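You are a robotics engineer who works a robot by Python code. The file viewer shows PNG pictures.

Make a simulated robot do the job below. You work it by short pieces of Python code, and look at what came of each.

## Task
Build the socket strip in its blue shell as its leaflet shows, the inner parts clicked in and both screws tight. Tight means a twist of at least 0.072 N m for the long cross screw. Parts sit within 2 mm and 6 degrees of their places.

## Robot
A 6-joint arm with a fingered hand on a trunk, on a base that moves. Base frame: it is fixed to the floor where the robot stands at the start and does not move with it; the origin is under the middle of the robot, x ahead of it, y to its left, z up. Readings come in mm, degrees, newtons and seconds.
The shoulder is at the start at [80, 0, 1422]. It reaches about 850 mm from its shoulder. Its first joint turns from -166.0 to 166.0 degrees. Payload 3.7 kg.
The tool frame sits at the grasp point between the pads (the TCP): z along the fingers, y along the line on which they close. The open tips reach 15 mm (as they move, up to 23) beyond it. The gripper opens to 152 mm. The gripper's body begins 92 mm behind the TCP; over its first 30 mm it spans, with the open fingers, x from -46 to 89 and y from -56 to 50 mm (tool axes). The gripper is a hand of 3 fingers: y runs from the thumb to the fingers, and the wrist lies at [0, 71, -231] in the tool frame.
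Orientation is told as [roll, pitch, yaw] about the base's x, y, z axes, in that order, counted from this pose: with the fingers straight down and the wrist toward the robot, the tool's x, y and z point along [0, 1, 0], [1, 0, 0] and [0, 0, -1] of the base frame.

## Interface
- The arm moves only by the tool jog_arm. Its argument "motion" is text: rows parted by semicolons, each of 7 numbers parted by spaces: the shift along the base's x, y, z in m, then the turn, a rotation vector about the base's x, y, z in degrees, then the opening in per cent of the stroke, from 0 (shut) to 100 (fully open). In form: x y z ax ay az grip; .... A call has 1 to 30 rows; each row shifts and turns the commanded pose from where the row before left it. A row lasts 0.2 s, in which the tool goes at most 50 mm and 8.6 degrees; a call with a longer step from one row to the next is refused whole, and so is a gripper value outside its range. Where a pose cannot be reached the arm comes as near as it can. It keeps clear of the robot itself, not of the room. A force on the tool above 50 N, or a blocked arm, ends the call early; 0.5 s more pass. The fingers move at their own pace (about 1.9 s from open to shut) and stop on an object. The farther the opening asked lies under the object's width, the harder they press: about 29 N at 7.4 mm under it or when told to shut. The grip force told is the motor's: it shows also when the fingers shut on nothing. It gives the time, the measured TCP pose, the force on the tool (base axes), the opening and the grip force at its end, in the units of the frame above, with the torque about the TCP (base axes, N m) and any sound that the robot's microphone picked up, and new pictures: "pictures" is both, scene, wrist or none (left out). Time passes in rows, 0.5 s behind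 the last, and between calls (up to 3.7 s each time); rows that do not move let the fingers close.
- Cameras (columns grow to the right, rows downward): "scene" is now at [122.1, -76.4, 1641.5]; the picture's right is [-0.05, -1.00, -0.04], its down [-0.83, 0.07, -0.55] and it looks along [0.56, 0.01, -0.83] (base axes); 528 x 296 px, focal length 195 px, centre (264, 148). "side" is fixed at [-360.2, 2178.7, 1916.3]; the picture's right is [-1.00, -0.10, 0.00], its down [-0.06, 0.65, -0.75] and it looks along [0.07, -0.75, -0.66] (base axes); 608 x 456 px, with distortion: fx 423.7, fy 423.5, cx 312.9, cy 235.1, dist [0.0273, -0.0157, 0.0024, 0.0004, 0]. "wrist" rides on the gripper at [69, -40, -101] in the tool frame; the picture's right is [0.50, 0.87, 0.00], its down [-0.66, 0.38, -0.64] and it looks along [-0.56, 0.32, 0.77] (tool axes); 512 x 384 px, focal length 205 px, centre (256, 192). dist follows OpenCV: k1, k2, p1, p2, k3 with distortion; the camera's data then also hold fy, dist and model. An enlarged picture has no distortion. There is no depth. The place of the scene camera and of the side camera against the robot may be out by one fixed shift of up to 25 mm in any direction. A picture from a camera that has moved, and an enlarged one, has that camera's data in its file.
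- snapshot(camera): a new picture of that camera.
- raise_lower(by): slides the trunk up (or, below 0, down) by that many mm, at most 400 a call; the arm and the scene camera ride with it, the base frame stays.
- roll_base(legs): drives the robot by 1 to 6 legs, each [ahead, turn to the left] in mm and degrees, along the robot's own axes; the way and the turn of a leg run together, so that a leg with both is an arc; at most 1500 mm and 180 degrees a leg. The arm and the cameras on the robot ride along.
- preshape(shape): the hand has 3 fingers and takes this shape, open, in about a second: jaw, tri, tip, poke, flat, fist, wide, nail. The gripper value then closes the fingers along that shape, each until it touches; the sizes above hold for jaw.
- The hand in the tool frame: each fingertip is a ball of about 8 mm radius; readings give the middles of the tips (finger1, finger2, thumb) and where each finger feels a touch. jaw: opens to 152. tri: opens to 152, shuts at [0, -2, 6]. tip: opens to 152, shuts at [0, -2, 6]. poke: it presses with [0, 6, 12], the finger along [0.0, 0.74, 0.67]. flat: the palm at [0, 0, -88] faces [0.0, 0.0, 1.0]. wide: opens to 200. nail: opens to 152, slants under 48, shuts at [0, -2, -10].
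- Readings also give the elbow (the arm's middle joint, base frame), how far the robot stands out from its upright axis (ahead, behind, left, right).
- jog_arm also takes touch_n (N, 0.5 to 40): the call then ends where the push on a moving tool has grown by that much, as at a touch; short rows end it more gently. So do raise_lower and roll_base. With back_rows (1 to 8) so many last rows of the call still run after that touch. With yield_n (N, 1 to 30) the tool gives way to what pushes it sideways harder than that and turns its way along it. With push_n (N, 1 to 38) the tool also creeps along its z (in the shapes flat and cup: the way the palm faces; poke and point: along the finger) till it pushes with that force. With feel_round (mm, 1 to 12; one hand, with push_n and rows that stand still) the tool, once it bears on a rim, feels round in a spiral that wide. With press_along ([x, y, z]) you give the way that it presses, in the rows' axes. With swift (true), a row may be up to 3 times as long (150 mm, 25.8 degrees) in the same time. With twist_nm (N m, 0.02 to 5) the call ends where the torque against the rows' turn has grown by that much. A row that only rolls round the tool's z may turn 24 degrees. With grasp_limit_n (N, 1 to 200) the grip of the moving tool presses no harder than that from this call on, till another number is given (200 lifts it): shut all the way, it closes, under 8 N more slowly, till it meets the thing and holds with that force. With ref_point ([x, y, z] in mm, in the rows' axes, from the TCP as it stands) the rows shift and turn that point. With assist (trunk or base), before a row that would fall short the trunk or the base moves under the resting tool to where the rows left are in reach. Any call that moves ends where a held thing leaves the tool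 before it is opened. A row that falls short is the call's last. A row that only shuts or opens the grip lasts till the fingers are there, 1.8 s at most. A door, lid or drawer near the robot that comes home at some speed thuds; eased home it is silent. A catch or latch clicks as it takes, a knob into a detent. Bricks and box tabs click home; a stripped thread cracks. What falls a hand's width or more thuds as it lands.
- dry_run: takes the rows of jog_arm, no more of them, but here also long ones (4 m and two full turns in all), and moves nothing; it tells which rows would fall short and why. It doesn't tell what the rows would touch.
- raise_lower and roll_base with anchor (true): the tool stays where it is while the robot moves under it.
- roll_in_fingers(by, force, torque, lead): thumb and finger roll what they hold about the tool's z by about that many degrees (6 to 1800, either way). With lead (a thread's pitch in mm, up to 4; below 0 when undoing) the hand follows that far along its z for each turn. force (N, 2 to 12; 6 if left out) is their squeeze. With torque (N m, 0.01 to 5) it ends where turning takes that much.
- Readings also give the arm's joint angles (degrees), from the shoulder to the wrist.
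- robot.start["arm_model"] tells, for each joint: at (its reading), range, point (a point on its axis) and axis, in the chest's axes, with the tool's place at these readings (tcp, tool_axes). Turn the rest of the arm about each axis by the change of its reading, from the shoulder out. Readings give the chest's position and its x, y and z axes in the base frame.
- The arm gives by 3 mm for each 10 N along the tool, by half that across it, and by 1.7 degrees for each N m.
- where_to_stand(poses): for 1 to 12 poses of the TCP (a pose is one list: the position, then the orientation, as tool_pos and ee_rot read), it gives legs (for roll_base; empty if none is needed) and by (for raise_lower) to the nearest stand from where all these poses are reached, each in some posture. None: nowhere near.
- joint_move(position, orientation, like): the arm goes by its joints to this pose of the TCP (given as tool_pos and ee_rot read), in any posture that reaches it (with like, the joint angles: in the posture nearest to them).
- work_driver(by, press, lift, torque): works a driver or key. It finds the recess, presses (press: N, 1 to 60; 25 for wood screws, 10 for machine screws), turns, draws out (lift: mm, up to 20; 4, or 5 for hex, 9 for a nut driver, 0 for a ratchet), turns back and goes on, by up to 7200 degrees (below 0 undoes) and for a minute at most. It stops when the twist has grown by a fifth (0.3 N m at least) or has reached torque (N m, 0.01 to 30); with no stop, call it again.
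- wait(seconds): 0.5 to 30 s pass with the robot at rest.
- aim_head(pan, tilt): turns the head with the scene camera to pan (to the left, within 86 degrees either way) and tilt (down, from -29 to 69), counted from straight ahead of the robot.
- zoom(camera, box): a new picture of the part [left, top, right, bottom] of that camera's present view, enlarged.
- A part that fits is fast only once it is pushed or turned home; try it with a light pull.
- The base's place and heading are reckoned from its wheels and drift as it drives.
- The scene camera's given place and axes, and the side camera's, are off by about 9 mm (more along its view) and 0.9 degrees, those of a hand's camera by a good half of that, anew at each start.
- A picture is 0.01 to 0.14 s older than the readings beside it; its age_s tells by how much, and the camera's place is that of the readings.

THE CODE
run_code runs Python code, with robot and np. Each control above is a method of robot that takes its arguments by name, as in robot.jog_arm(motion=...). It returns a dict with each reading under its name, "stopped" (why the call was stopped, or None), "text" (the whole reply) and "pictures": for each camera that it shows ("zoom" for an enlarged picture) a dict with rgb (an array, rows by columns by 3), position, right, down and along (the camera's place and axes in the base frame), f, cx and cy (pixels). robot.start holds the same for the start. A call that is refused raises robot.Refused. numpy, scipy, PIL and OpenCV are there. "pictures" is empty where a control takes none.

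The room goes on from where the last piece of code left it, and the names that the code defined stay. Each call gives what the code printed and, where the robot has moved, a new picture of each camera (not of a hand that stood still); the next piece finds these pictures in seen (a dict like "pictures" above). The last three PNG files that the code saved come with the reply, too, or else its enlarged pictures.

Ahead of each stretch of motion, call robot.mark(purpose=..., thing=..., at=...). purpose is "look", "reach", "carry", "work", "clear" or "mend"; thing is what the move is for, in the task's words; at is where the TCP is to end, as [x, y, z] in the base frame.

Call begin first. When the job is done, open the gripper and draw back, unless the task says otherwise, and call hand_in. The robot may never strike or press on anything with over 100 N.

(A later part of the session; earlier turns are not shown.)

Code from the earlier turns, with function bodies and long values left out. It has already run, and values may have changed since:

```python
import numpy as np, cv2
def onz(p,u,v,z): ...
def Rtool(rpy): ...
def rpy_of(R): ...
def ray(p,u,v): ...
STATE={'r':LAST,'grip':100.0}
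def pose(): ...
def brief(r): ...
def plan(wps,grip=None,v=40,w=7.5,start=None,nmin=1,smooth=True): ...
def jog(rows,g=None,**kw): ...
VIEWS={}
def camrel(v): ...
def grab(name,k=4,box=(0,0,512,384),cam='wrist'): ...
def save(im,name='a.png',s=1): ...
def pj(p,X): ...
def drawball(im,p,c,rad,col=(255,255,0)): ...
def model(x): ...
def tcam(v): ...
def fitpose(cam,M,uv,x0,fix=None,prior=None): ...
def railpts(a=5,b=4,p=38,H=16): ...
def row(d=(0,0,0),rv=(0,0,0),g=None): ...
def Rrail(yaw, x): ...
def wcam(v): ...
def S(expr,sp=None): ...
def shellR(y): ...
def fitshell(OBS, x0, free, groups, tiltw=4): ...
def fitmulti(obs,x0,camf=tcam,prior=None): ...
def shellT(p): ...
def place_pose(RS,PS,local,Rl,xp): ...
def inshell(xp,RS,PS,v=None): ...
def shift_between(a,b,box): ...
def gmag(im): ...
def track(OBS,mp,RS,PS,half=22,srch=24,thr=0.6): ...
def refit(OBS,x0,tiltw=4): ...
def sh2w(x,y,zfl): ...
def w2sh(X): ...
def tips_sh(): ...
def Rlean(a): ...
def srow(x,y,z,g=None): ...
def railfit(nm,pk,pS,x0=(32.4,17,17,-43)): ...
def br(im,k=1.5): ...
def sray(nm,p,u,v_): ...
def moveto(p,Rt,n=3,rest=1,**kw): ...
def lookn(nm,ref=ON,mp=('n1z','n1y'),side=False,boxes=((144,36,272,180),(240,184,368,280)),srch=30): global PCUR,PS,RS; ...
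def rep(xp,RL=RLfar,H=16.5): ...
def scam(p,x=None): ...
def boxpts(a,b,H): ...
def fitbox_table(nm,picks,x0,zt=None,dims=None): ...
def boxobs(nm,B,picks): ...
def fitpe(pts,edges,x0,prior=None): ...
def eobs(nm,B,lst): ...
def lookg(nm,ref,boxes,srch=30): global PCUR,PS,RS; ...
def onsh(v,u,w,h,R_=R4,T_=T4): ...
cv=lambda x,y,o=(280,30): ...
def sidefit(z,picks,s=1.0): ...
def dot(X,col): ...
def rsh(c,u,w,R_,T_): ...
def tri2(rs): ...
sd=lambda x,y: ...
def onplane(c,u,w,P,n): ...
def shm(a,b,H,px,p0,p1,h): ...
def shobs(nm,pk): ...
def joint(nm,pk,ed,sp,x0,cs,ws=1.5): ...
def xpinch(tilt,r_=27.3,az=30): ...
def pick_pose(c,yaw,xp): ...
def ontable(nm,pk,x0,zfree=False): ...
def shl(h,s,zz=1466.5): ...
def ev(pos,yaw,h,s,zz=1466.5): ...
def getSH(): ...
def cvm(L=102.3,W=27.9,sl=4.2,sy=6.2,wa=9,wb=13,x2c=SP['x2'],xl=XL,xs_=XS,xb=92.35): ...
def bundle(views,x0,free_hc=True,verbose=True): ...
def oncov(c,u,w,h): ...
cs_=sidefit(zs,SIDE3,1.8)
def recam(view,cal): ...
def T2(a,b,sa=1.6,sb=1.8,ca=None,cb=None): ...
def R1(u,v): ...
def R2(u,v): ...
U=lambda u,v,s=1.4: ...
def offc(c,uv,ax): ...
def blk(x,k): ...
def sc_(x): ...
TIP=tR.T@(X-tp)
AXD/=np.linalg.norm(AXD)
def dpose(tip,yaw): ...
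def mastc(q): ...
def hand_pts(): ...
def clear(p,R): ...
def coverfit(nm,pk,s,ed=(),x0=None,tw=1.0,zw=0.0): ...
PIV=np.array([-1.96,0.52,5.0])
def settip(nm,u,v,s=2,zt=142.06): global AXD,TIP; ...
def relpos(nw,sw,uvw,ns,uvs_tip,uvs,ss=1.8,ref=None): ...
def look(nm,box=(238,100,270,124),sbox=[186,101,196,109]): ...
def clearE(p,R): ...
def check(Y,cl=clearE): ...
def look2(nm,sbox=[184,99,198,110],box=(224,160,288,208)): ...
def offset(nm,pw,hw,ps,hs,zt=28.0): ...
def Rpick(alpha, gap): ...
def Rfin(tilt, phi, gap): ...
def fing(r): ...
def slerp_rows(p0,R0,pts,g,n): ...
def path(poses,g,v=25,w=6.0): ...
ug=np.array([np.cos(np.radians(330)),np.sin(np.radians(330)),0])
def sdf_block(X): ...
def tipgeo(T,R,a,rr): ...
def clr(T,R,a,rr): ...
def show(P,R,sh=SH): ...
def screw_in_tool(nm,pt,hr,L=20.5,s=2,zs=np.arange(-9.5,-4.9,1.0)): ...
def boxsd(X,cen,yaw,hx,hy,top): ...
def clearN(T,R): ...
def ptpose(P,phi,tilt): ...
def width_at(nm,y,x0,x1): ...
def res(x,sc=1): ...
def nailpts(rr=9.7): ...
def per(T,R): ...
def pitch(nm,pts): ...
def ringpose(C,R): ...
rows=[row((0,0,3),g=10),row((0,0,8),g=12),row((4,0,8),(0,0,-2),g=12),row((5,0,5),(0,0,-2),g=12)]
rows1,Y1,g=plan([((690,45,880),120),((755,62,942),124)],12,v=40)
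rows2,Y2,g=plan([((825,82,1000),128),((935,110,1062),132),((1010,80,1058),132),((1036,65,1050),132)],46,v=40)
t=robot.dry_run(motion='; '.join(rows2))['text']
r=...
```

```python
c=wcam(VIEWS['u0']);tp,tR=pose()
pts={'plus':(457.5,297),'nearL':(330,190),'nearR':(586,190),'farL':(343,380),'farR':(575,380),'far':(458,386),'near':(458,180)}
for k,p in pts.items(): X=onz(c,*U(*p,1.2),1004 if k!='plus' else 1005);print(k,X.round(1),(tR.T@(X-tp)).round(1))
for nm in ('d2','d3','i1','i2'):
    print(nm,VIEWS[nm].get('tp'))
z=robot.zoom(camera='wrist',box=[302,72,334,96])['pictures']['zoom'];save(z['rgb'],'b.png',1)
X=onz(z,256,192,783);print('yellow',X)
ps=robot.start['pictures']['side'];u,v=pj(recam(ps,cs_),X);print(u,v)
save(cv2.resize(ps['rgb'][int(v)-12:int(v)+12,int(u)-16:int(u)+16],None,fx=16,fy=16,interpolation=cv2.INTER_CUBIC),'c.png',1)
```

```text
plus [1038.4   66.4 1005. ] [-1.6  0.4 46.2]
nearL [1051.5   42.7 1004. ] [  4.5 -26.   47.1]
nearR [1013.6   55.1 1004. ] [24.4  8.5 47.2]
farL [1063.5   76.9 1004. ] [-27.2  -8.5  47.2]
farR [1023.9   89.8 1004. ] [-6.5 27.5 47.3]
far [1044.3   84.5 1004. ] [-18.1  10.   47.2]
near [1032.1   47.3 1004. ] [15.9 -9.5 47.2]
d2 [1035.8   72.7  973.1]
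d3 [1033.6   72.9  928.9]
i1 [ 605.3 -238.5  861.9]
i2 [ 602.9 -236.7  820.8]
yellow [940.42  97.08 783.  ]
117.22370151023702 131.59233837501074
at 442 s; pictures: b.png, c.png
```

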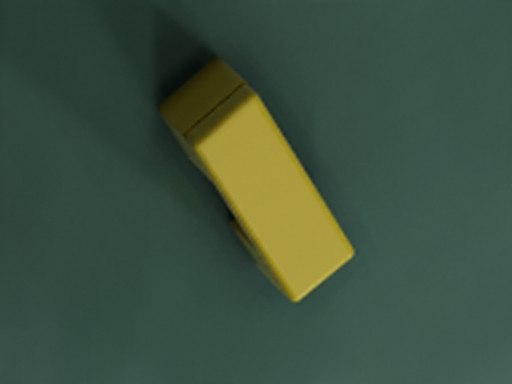

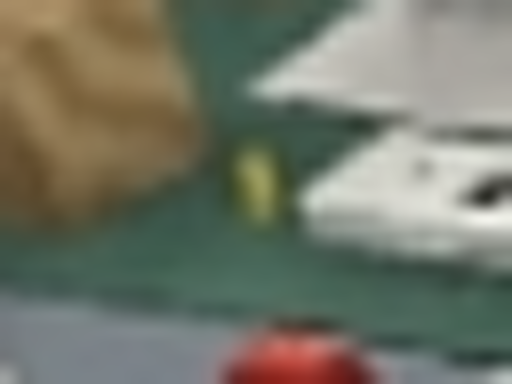

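```python
rows,Y,g=plan([((1036.5,63.3,1020),132),((1036.5,63.3,928),132)],46,v=25)
print(robot.dry_run(motion='; '.join(rows))['text'])
r=jog(rows)
v=grab('u1',4,(128,48,384,336)); save(v['rgb'],'a.png',1)
z=robot.zoom(camera='side',box=[70,85,130,130])['pictures']['zoom'];save(z['rgb'],'b.png',1.5)
```

```text
every row is in reach
fingertips at the last pose, as now bent (base frame): [[992.0, 53.0, 921.0], [1048.0, 102.0, 921.0], [1063.0, 30.0, 921.0]]
time_s: 443.8
tool_pos: [1033.1, 63.0, 926.7]
ee_rot: [-0.2, 0.2, 132.0]
force: [-0.4, -0.7, -0.1]
ft_torque: [0.0, 0.0, 0.0]
grip_width: 69.6
grip_force: 0.1
fingertips: [[37.4, 22.0, 6.2], [-37.0, 21.6, 6.1], [0.7, -42.3, 6.8]]
joint angles: [24.0, 43.1, 0.0, 36.1, -39.8, -65.4, -102.8]
joints allow a turn about the tool's z of: [10.0, -50.0]
at 444 s; pictures: scene, wrist, side, a.png, b.png
```

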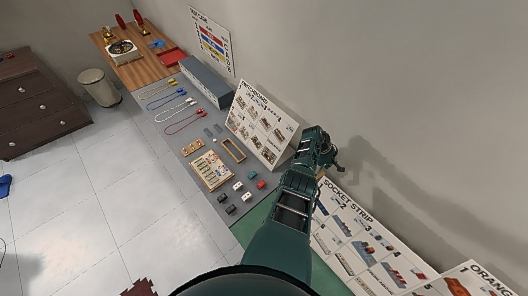

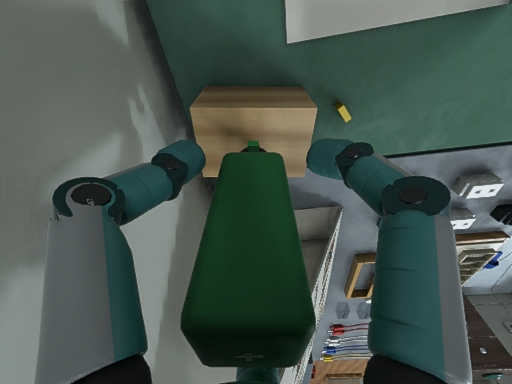

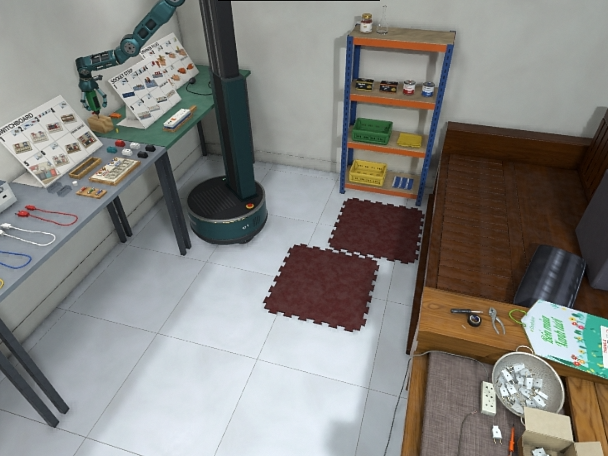

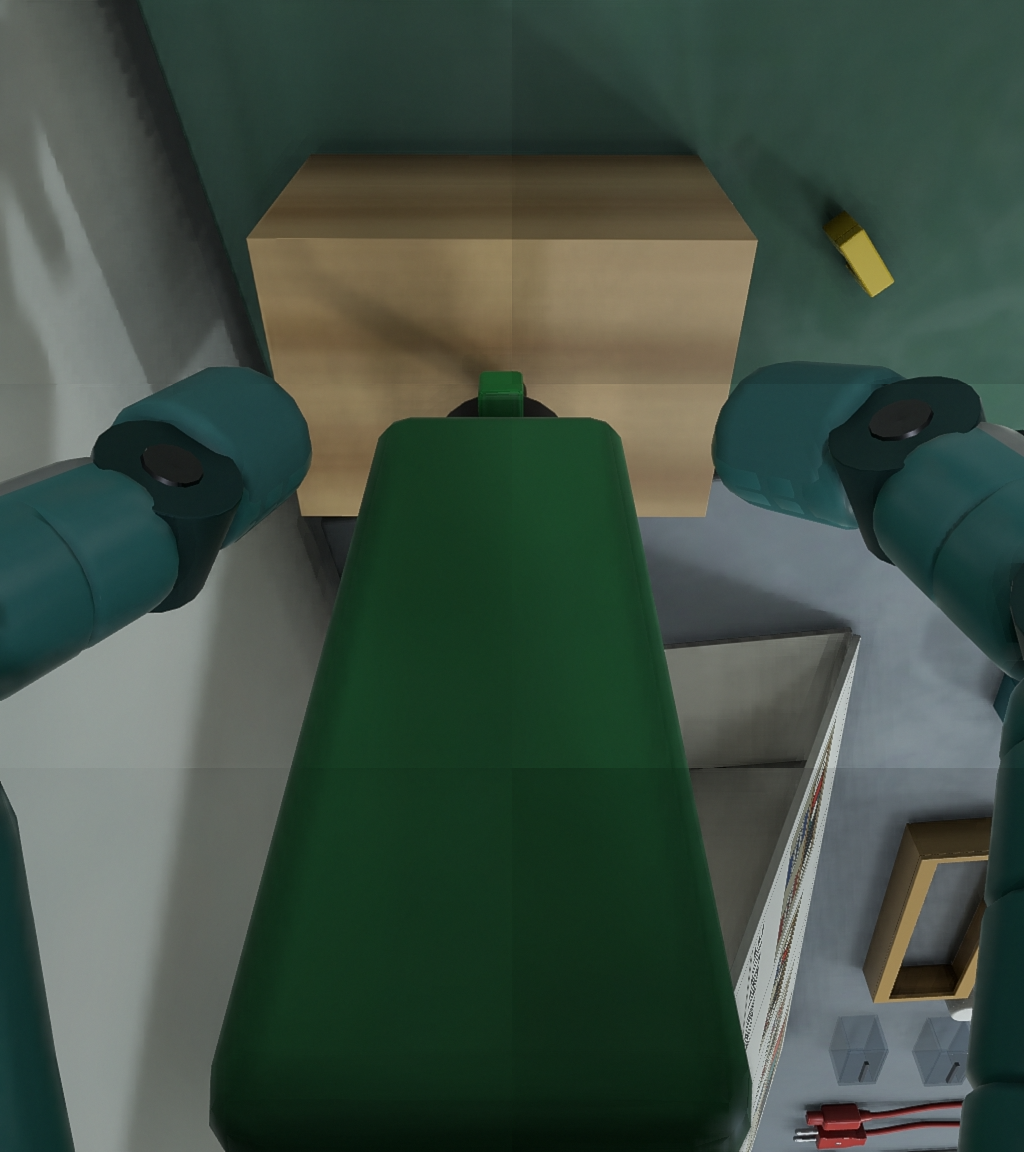

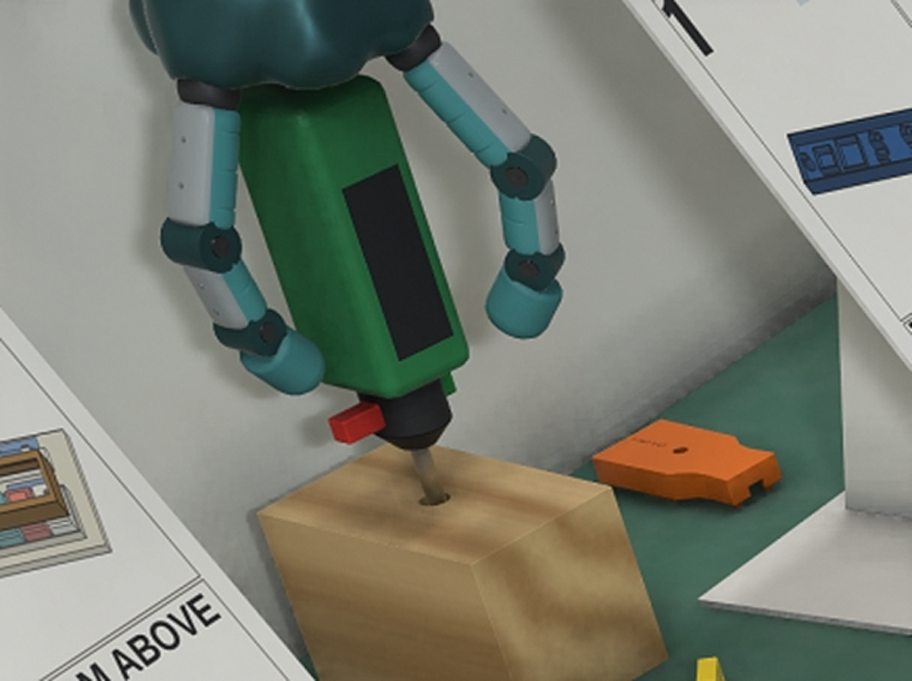

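```python
def face(nm,pairs,s=1,w=41.5):
    ct=tcam(VIEWS[nm])
    for (ul,ur,v) in pairs:
        o,d1=ray(ct,*U(ul,v,s));o,d2=ray(ct,*U(ur,v,s));d1=d1/(d1@ct['along']);d2=d2/(d2@ct['along']);t=w/np.linalg.norm(d1-d2)
        X=o+t*(d1+d2)/2;print(v,'toward camera %.1f lateral %.1f z %.1f'%(X@ug,X@np.array([0.5,0.866,0]),X[2]))
face('u1',[(378,622,440),(290,690,770),(218,748,1040)])
print(VIEWS['d4']['rgb'].shape,VIEWS['d4']['f'],VIEWS['h4']['tp'],VIEWS['h7']['tp'])
save(VIEWS['d4']['rgb'],'a.png',1)
print(TIP,PIV)
```

```text
440 toward camera 11.1 lateral -1.9 z 24.5
770 toward camera 13.1 lateral -2.2 z -45.0
1040 toward camera 14.2 lateral -2.2 z -71.3
(768, 1024, 3) 819.8 [1037.8   67.7  982.3] [1037.    67.4  928. ]
[ -4.67   0.06 142.06] [-1.96  0.52  5.  ]
at 444 s; pictures: a.png
```

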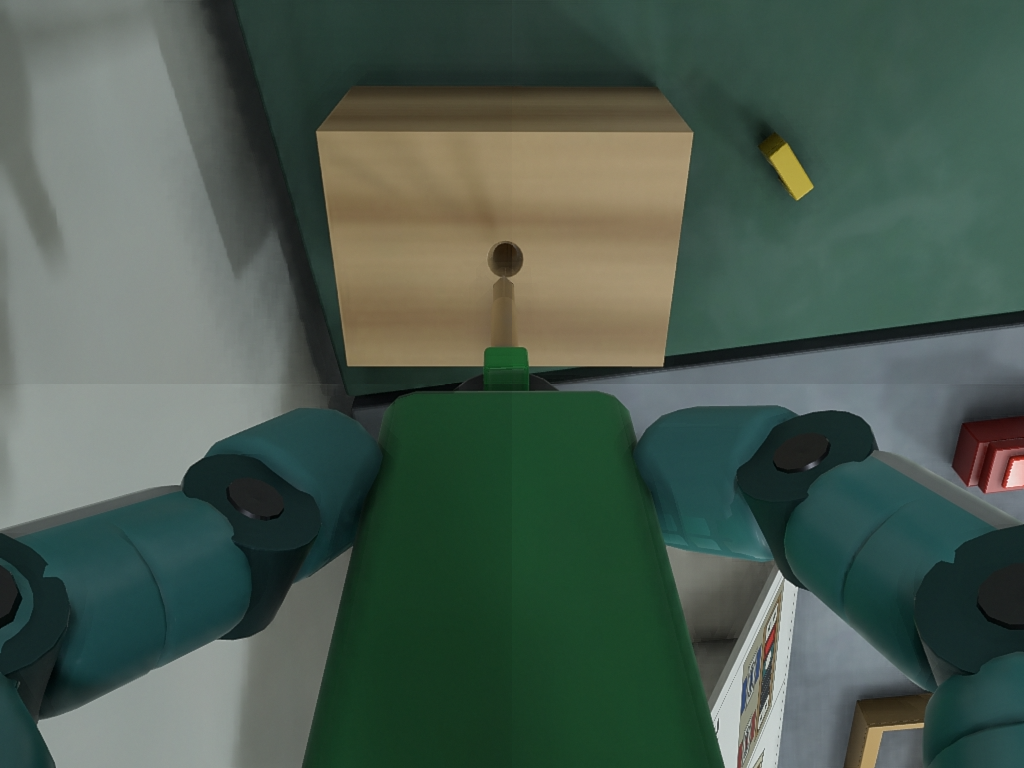

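```python
r=jog([row((1.0,-0.2,0.4),g=46),row((1.0,-0.2,0.4),g=40),row(g=0),row(g=0)],grasp_limit_n=200)
print(r.get('touch'))
v=grab('u2',4,(128,48,384,336)); save(v['rgb'],'a.png',1)
```

```text
time_s: 446.3
tool_pos: [1036.3, 62.5, 925.8]
ee_rot: [-0.1, 0.1, 132.0]
force: [0.2, 0.6, -1.5]
mean force: [0.8, 0.46, -0.25]
ft_torque: [0.02, 0.0, 0.02]
grip_width: 45.9
grip_force: 28.5
fingertips: [[26.0, 15.6, 5.5], [-27.1, 16.5, 5.4], [-0.3, -25.7, 3.8]]
touch: [[23.2, 13.5, 4.7], [-22.7, 12.9, 5.0], [1.8, -20.8, 5.2]]
joint angles: [24.2, 43.5, 0.0, 35.4, -39.7, -65.0, -102.8]
joints allow a turn about the tool's z of: [10.0, -50.0]
[[23.2, 13.5, 4.7], [-22.7, 12.9, 5.0], [1.8, -20.8, 5.2]]
at 446 s; pictures: scene, wrist, side, a.png
```

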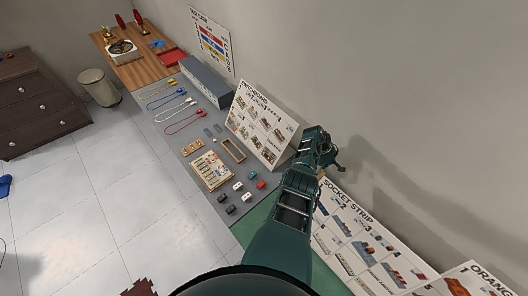

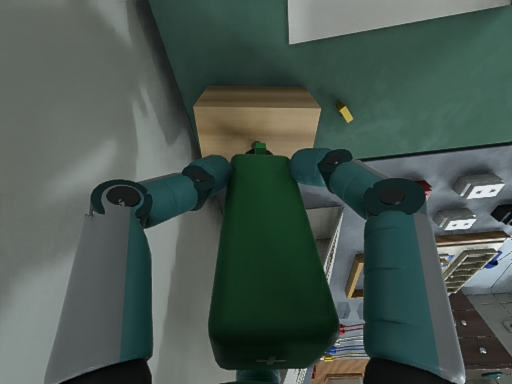

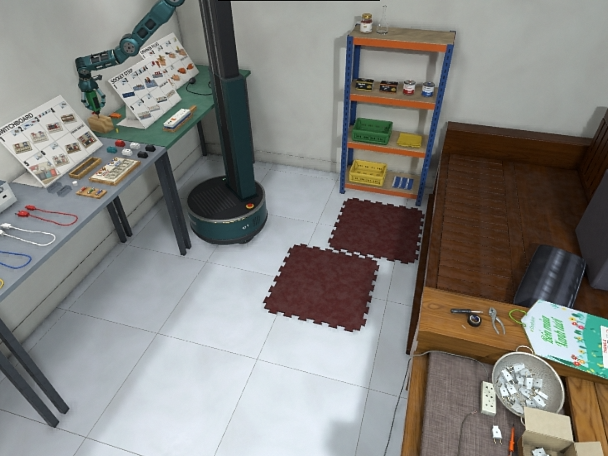

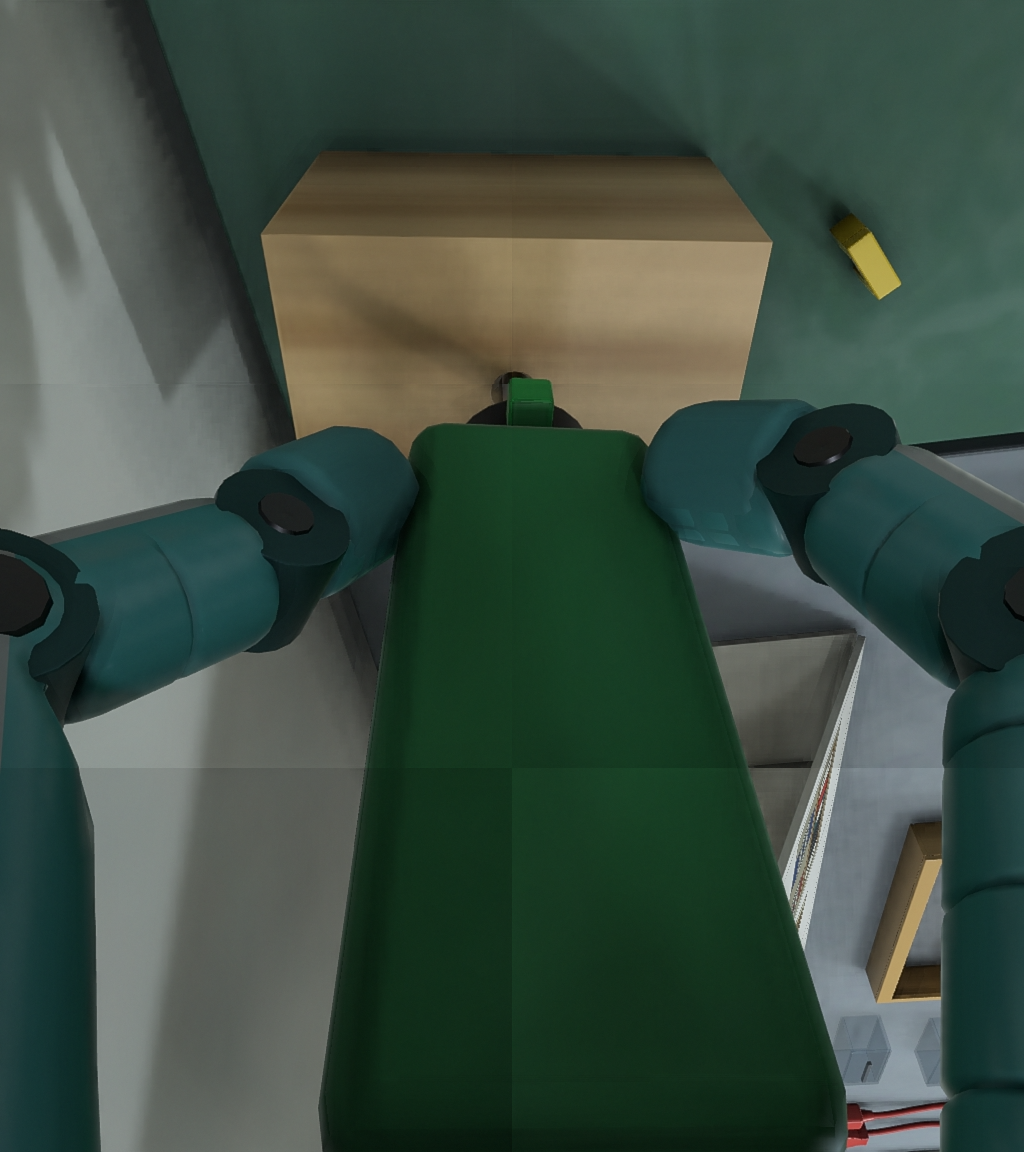

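```python
robot.mark(purpose='carry',thing='electric screwdriver',at=[1036.3,62.5,1006])
rows=[row((0.03,0,5),g=0)]+[row((0.1,0,10),g=0)]*7+[row((0,0,5),g=0)]
print(robot.dry_run(motion='; '.join(rows))['text'])
r=jog(rows)
print(r.get('touch'))
v=grab('u3',4,(128,48,384,336)); save(v['rgb'],'c.png',1)
look('u3z',sbox=[85,100,115,122])
```

```text
every row is in reach
fingertips at the last pose, as now bent (base frame): [[1006.0, 55.0, 1003.0], [1046.0, 91.0, 1003.0], [1055.0, 42.0, 1004.0]]
time_s: 448.6
tool_pos: [1037.0, 60.9, 1009.0]
ee_rot: [-0.1, 0.2, 132.0]
force: [-0.4, -0.5, -3.1]
ft_torque: [-0.02, -0.01, -0.02]
grip_width: 46.3
grip_force: 28.9
fingertips: [[26.0, 15.6, 5.5], [-27.1, 16.5, 5.4], [0.6, -25.0, 4.0]]
touch: [[22.2, 14.6, 5.1], [-22.9, 12.8, 5.1], [2.3, -21.0, 4.8]]
joint angles: [24.2, 40.3, 0.0, 59.8, -35.9, -81.8, -116.3]
joints allow a turn about the tool's z of: [40.0, -50.0]
[[22.2, 14.6, 5.1], [-22.9, 12.8, 5.1], [2.3, -21.0, 4.8]]
at 449 s; pictures: scene, wrist, side, c.png, a.png, b.png
```

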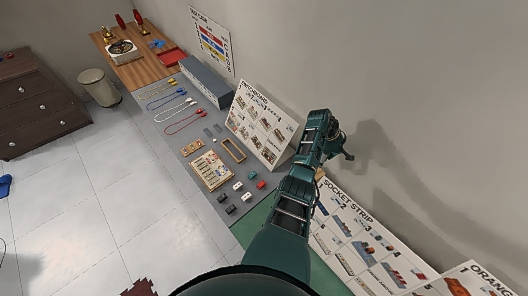

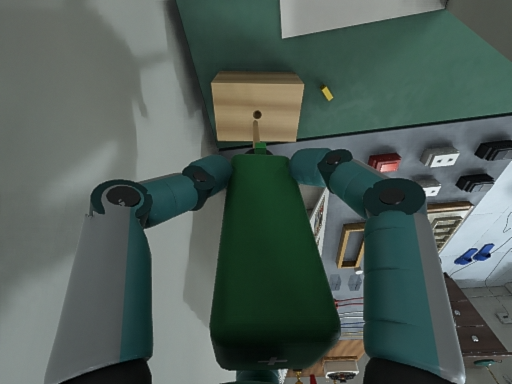

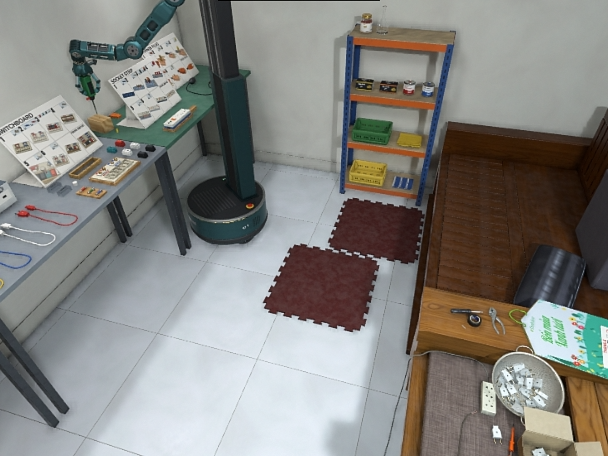

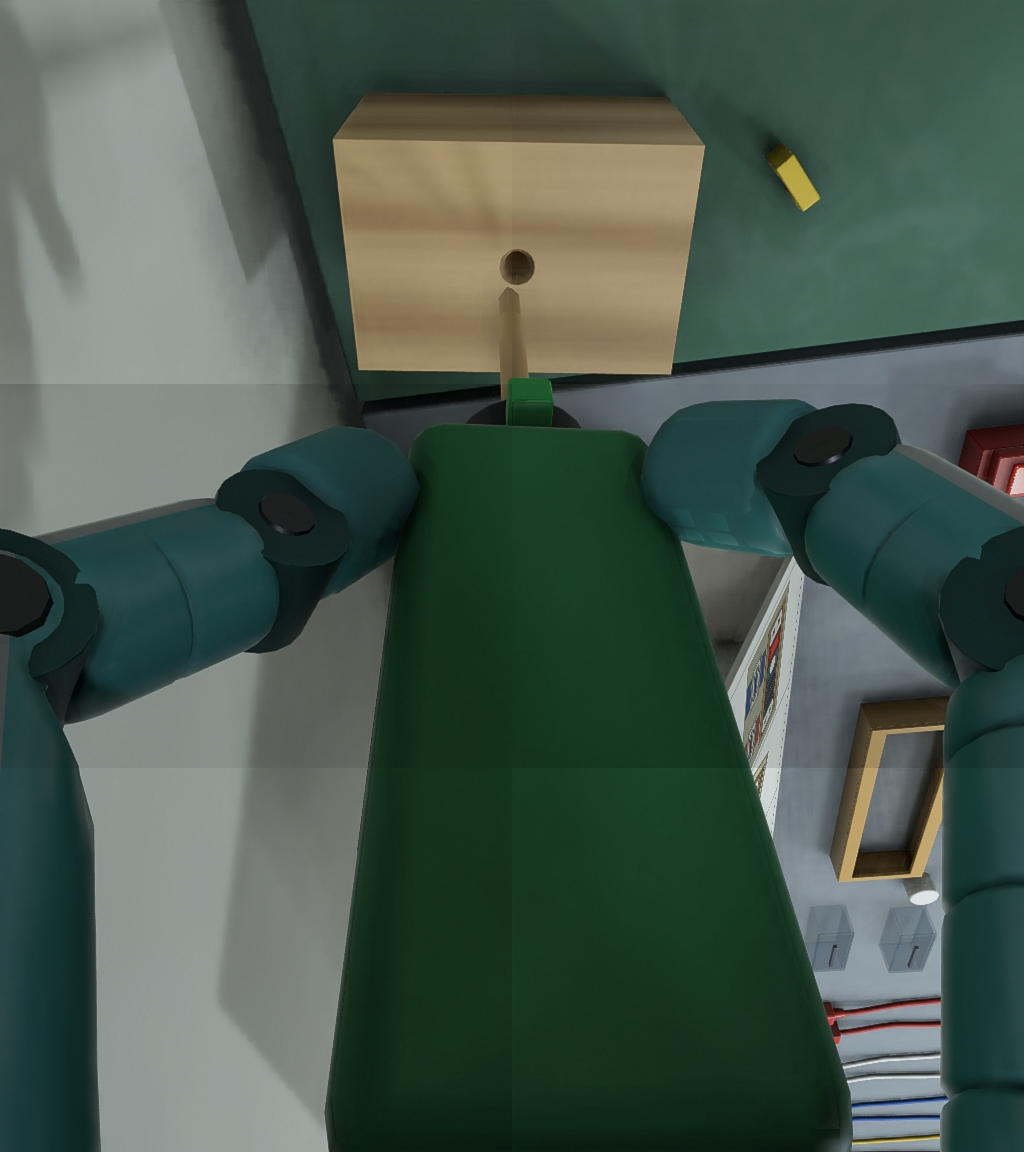

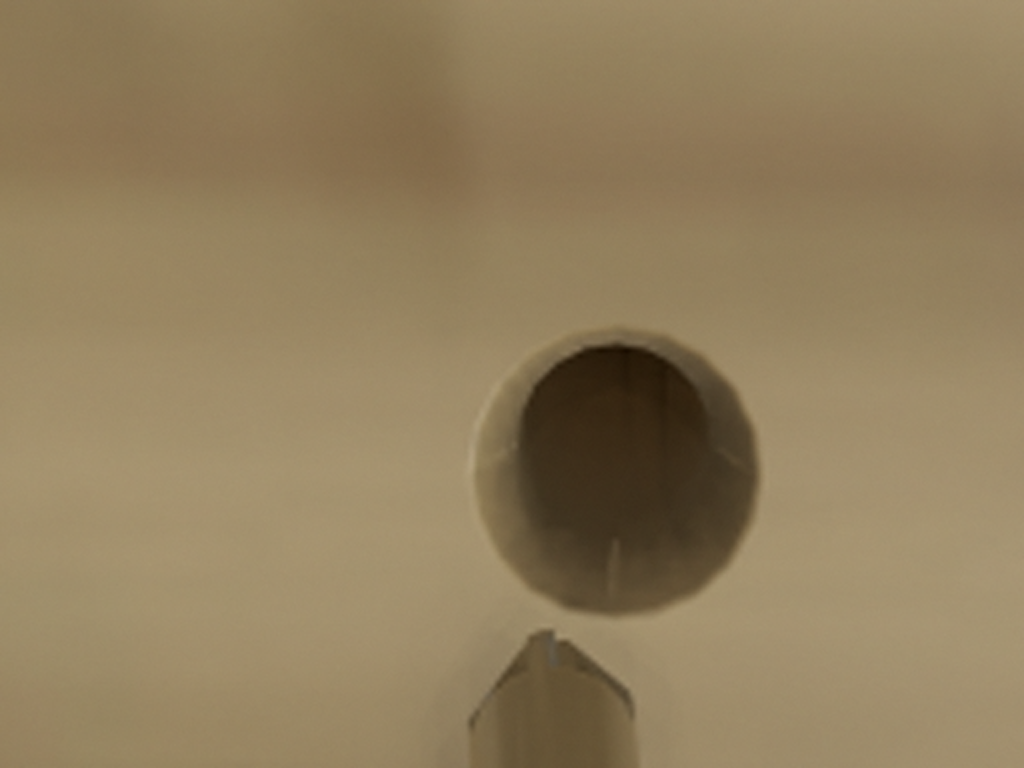

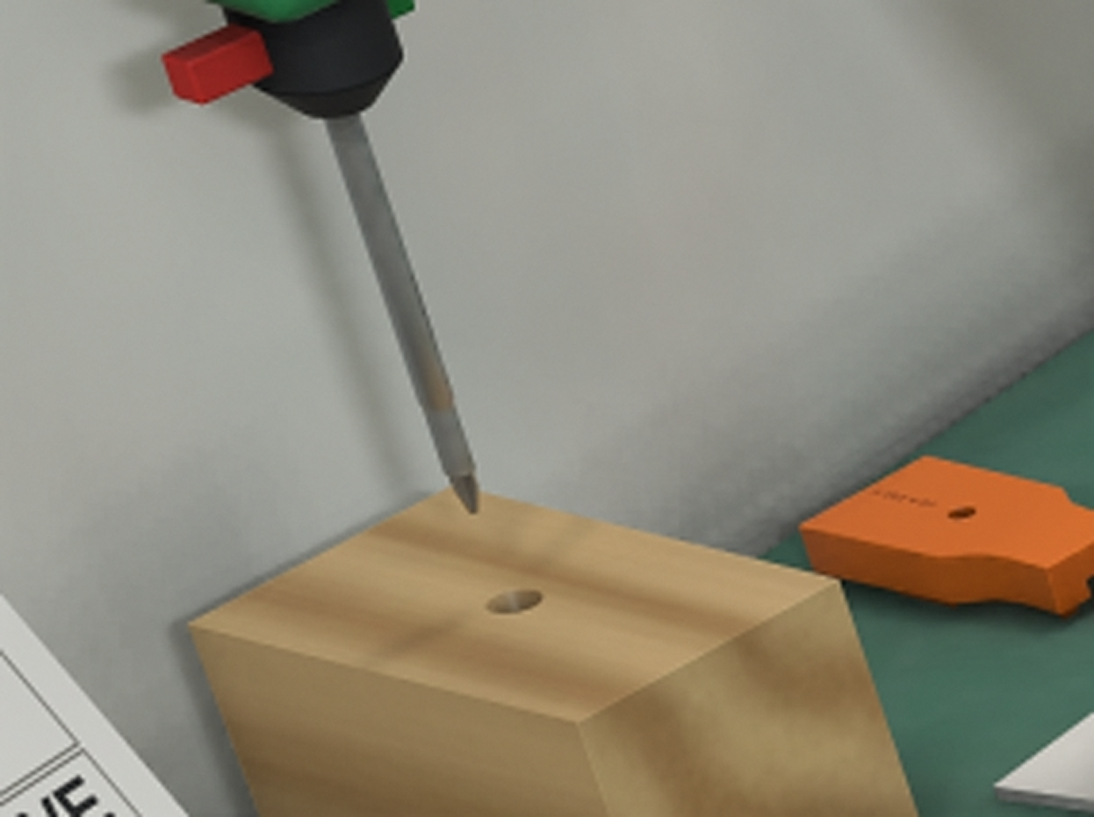

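```python
face('u3',[(409,648,450),(366,752,770),(330,845,1070)])
PIV=np.array([0,0,5.])+ug*(-6.3)+np.array([0.5,0.866,0])*3.0
settip('u3z',549,636,zt=140.7)
rows,Y,g=plan([((1033,66,1035),132),((1018,100,1058),135),((930,112,1058),142),((845,105,1025),150)],0,v=32,w=6)
print(robot.dry_run(motion='; '.join(rows))['text']);check(Y,clear)
```

```text
450 toward camera 8.3 lateral 3.0 z 25.9
770 toward camera 10.6 lateral 5.1 z -43.1
1070 toward camera 10.3 lateral 6.2 z -72.2
TIP [ -6.2    2.49 140.7 ] lean [-0.95 -1.37]
every row is in reach
fingertips at the last pose, as now bent (base frame): [[818.0, 90.0, 1019.0], [845.0, 137.0, 1019.0], [867.0, 93.0, 1020.0]]
[1037.   61. 1009.  132.] [  24.   41.   58.  -36.  -81. -116.] m 34 mast 321 leaf 33
[1035.   64. 1024.  132.] [  24.   41.   62.  -36.  -84. -118.] m 31 mast 322 leaf 37
[1026.   82. 1046.  133.] [  22.   41.   67.  -36.  -89. -120.] m 26 mast 324 leaf 52
[1010.  101. 1058.  136.] [  19.   39.   73.  -36.  -93. -122.] m 22 mast 321 leaf 64
[ 979.  105. 1058.  138.] [  17.   34.   83.  -36.  -96. -126.] m 19 mast 301 leaf 62
[ 948.  110. 1058.  141.] [  15.   29.   92.  -36.  -99. -128.] m 16 mast 281 leaf 60
[ 918.  111. 1053.  143.] [  14.   24.   99.  -36. -101. -131.] m 14 mast 259 leaf 56
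[ 889.  109. 1042.  146.] [  12.   19.  105.  -35. -101. -132.] m 14 mast 232 leaf 54
[ 860.  106. 1031.  149.] [  10.   14.  111.  -35. -100. -133.] m 15 mast 204 leaf 56
[ 845.  105. 1025.  150.] [  10.   11.  113.  -35. -100. -133.] m 15 mast 189 leaf 58
at 449 s; pictures: scene, wrist, side
```

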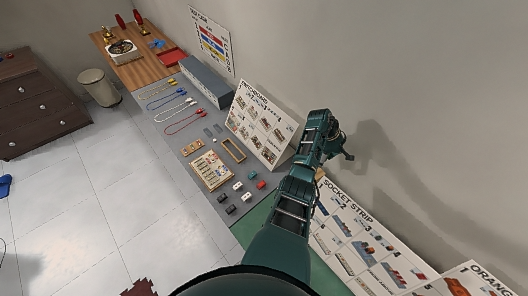

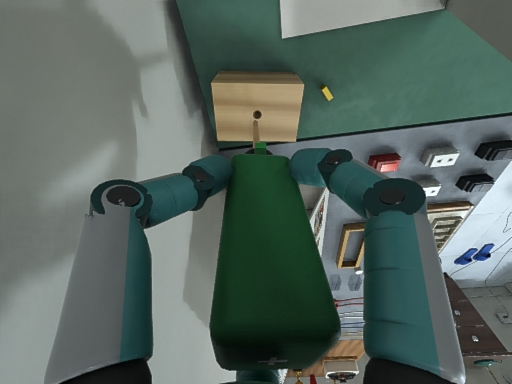

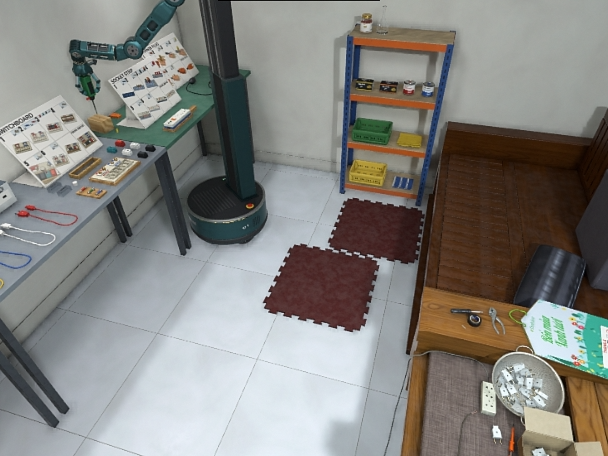

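```python
robot.mark(purpose='carry',thing='electric screwdriver',at=[650,-60,1025])
r=jog(rows)
if not r['stopped']:
    r=robot.roll_base(legs=[[-255,0]]);STATE['r']=r;brief(r);SH,HD=getSH();print(SH,HD,r['robot x, y, heading'] if 'robot x, y, heading' in r else '')
    v=grab('v0',4,(128,0,384,192)); save(v['rgb'],'a.png',1.2)
```

```text
time_s: 451.5
tool_pos: [845.9, 105.7, 1024.2]
ee_rot: [0.3, 0.0, 150.2]
force: [-0.2, -0.1, -3.3]
ft_torque: [-0.01, 0.0, 0.01]
grip_width: 46.1
grip_force: 29.2
fingertips: [[26.0, 15.6, 5.5], [-27.1, 16.5, 5.4], [-0.1, -26.1, 3.7]]
touch: [[23.1, 13.7, 4.8], [-23.0, 12.8, 4.6], [1.3, -21.0, 5.3]]
joint angles: [9.9, 10.7, 0.0, 113.5, -34.7, -99.9, -133.5]
joints allow a turn about the tool's z of: [30.0, -40.0]
time_s: 454.0
tool_pos: [653.0, -56.6, 1024.1]
ee_rot: [0.3, 0.1, 150.4]
force: [0.6, 0.2, -3.3]
ft_torque: [-0.02, 0.02, -0.01]
grip_width: 45.9
grip_force: 28.7
fingertips: [[26.0, 15.6, 5.5], [-27.1, 16.5, 5.4], [-0.1, -26.1, 3.7]]
touch: [[23.3, 14.3, 4.7], [-23.1, 13.0, 5.3], [2.1, -20.6, 4.8]]
joint angles: [9.8, 10.5, 0.0, 113.6, -34.7, -99.7, -133.2]
[ 304.86 -193.31 1464.4 ] 41.1 [242.6, -245.7, 41.1]
at 454 s; pictures: scene, wrist, side, a.png
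```

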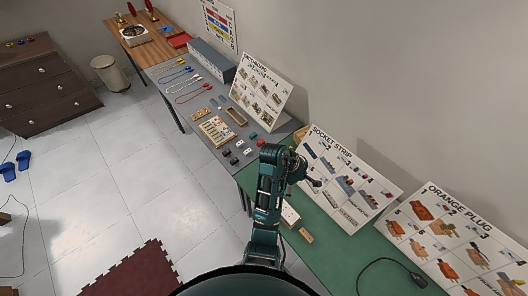

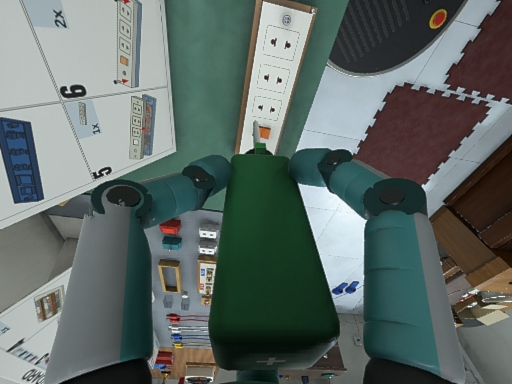

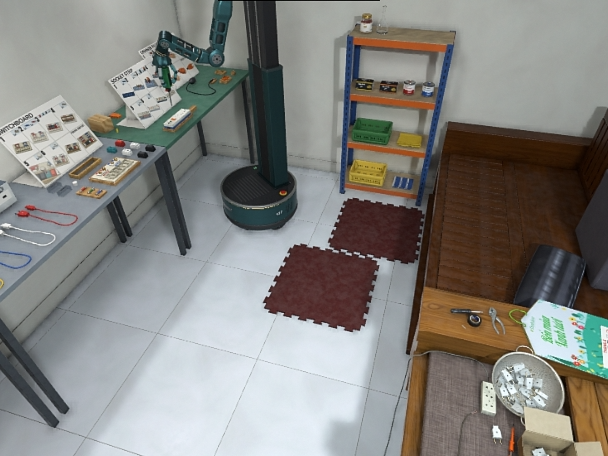

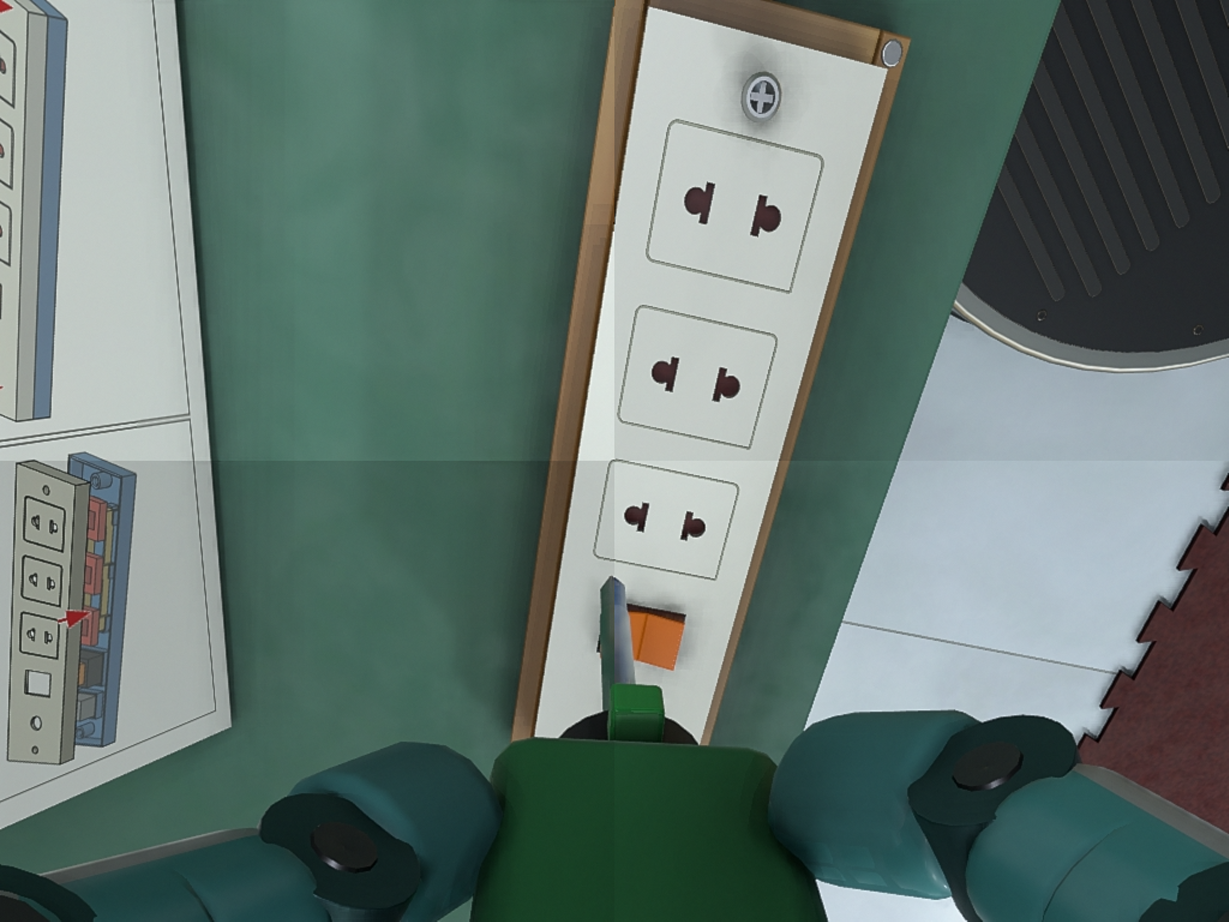

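```python
c=wcam(VIEWS['v0']);S1=onz(c,*U(761.5,96,1.2),829.8);print(S1)
v=grab('v0t',16,(238,100,270,124));save(v['rgb'],'c.png',1.5)
p,R=dpose(S1+[0,0,12],150);print(p,rpy_of(R))
rows,Y,g=plan([(p+[3,8,22],rpy_of(R)),(p,rpy_of(R))],0,v=22)
print(robot.dry_run(motion='; '.join(rows))['text']);check(Y,clear)
robot.mark(purpose='carry',thing='electric screwdriver to the right cross screw',at=p.round().tolist())
r=jog(rows)
look('v1',sbox=[180,100,194,111])
```

```text
[ 619.8  -140.59  829.8 ]
[ 622.94 -146.88  982.48] [  0.95  -1.37 149.99]
every row is in reach
fingertips at the last pose, as now bent (base frame): [[595.0, -164.0, 977.0], [622.0, -117.0, 977.0], [645.0, -161.0, 977.0]]
[ 653.  -57. 1024.  150.] [  10.   11.  113.  -35. -100. -133.] m 15 mast 188 leaf 149
[ 650.  -65. 1022.  150.] [  11.   10.  115.  -34. -100. -134.] m 15 mast 181 leaf 149
[ 644.  -83. 1018.  150.] [  13.    8.  117.  -33.  -99. -136.] m 16 mast 168 leaf 150
[ 639. -100. 1014.  150.] [  16.    6.  118.  -32.  -98. -137.] m 17 mast 156 leaf 151
[ 633. -117. 1010.  150.] [  19.    4.  120.  -31.  -97. -139.] m 18 mast 144 leaf 152
[ 627. -134. 1005.  150.] [  22.    2.  121.  -29.  -95. -141.] m 20 mast 132 leaf 153
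[ 624. -144.  991.  150.] [  23.   -0.  120.  -28.  -92. -141.] m 23 mast 121 leaf 149
[ 623. -147.  982.  150.] [  24.   -1.  119.  -28.  -90. -140.] m 25 mast 116 leaf 146
time_s: 455.9
tool_pos: [621.3, -148.2, 980.7]
ee_rot: [0.6, -1.3, 149.9]
force: [0.3, 0.5, -3.1]
ft_torque: [-0.02, -0.05, -0.02]
grip_width: 45.0
grip_force: 28.5
fingertips: [[26.0, 15.6, 5.5], [-27.1, 16.5, 5.4], [-0.2, -26.5, 5.2]]
touch: [[22.8, 13.4, 5.6], [-23.3, 13.0, 5.0], [2.0, -20.6, 4.8]]
joint angles: [23.5, -1.6, 0.0, 119.2, -27.7, -89.6, -139.8]
joints allow a turn about the tool's z of: [40.0, -30.0]
at 456 s; pictures: scene, wrist, side, c.png, a.png, b.png
```

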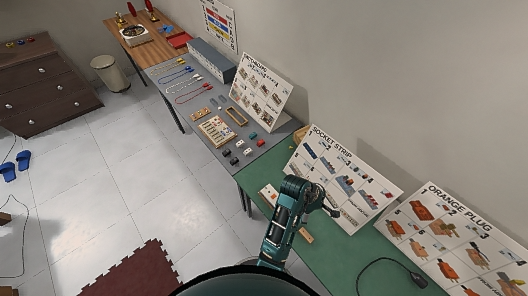

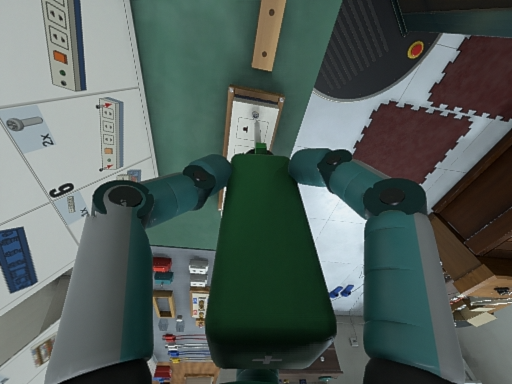

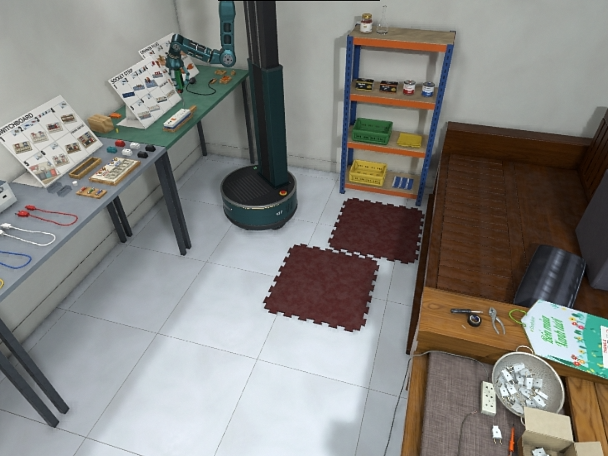

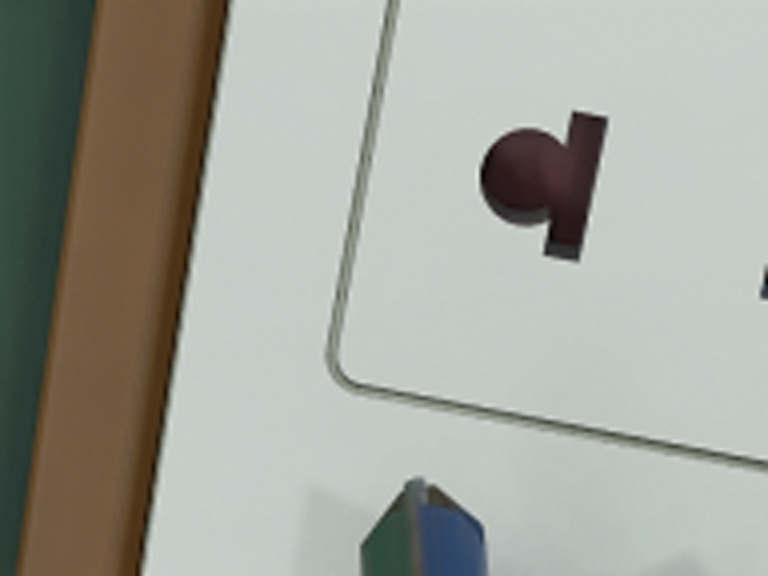

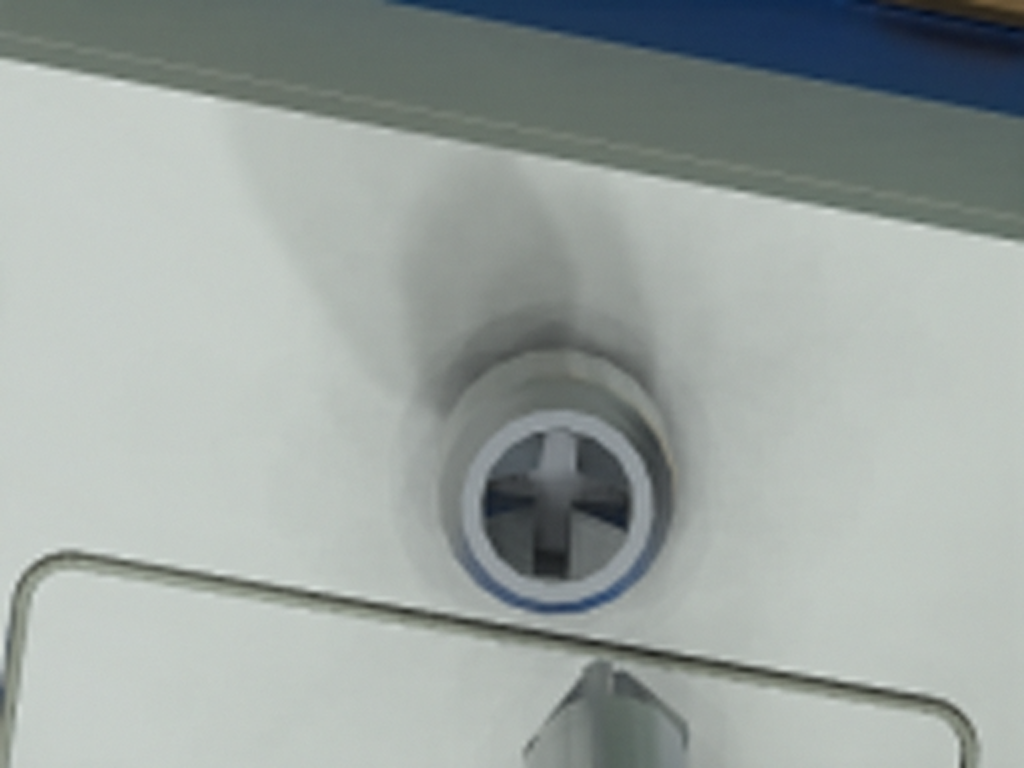

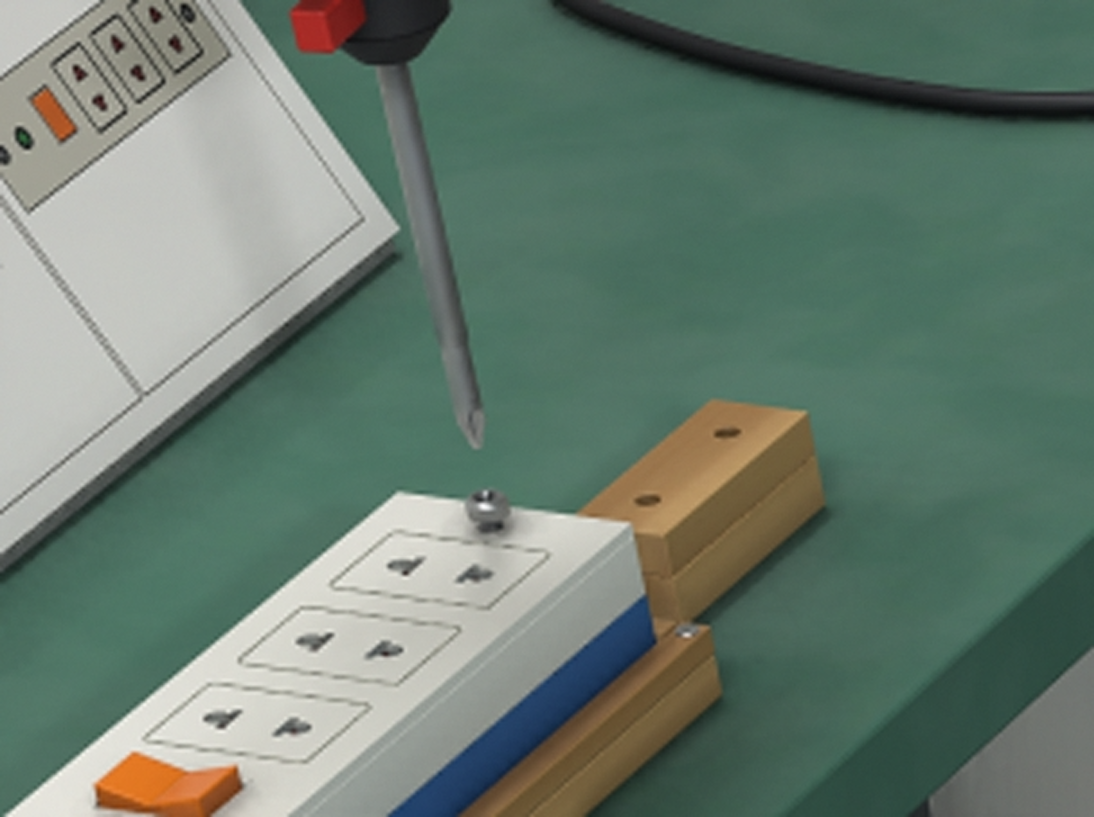

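```python
PIV=np.array([0,0,5.])+ug*(-6.3)+np.array([0.5,0.866,0])*2.7
settip('v1',604,665,zt=140.7)
X,dX,cc=relpos('v1',2,(557,505),'v1s',(477,447),(486,497))
tp,tR=pose();T=tp+tR@TIP
print('tip',T.round(2),'axis',np.degrees((tR@AXD)[:2]).round(2))
# side camera: lean of the bit
o,d=ray(cc,*U(394,66,1.8));up=T+[0,0,85];q=o+d*((up-o)@d);print('bit top minus plumb',(q-T).round(2),'along camera left',((q-T)@np.array([0.92,0.39,0])).round(2))
v=grab('v1w',4,(128,48,384,336)); save(v['rgb'],'a.png',1)
```

```text
TIP [ -6.12   4.77 140.7 ] lean [-0.85 -0.3 ]
target [ 618.  -141.8  828.1] [0.2, 0.2] minus tip [  1.28  -1.62 -11.96]
tip [ 616.74 -140.19  840.09] axis [-0.74  0.72]
bit top minus plumb [ 0.01  0.67 83.43] along camera left 0.27
at 456 s; pictures: a.png
```

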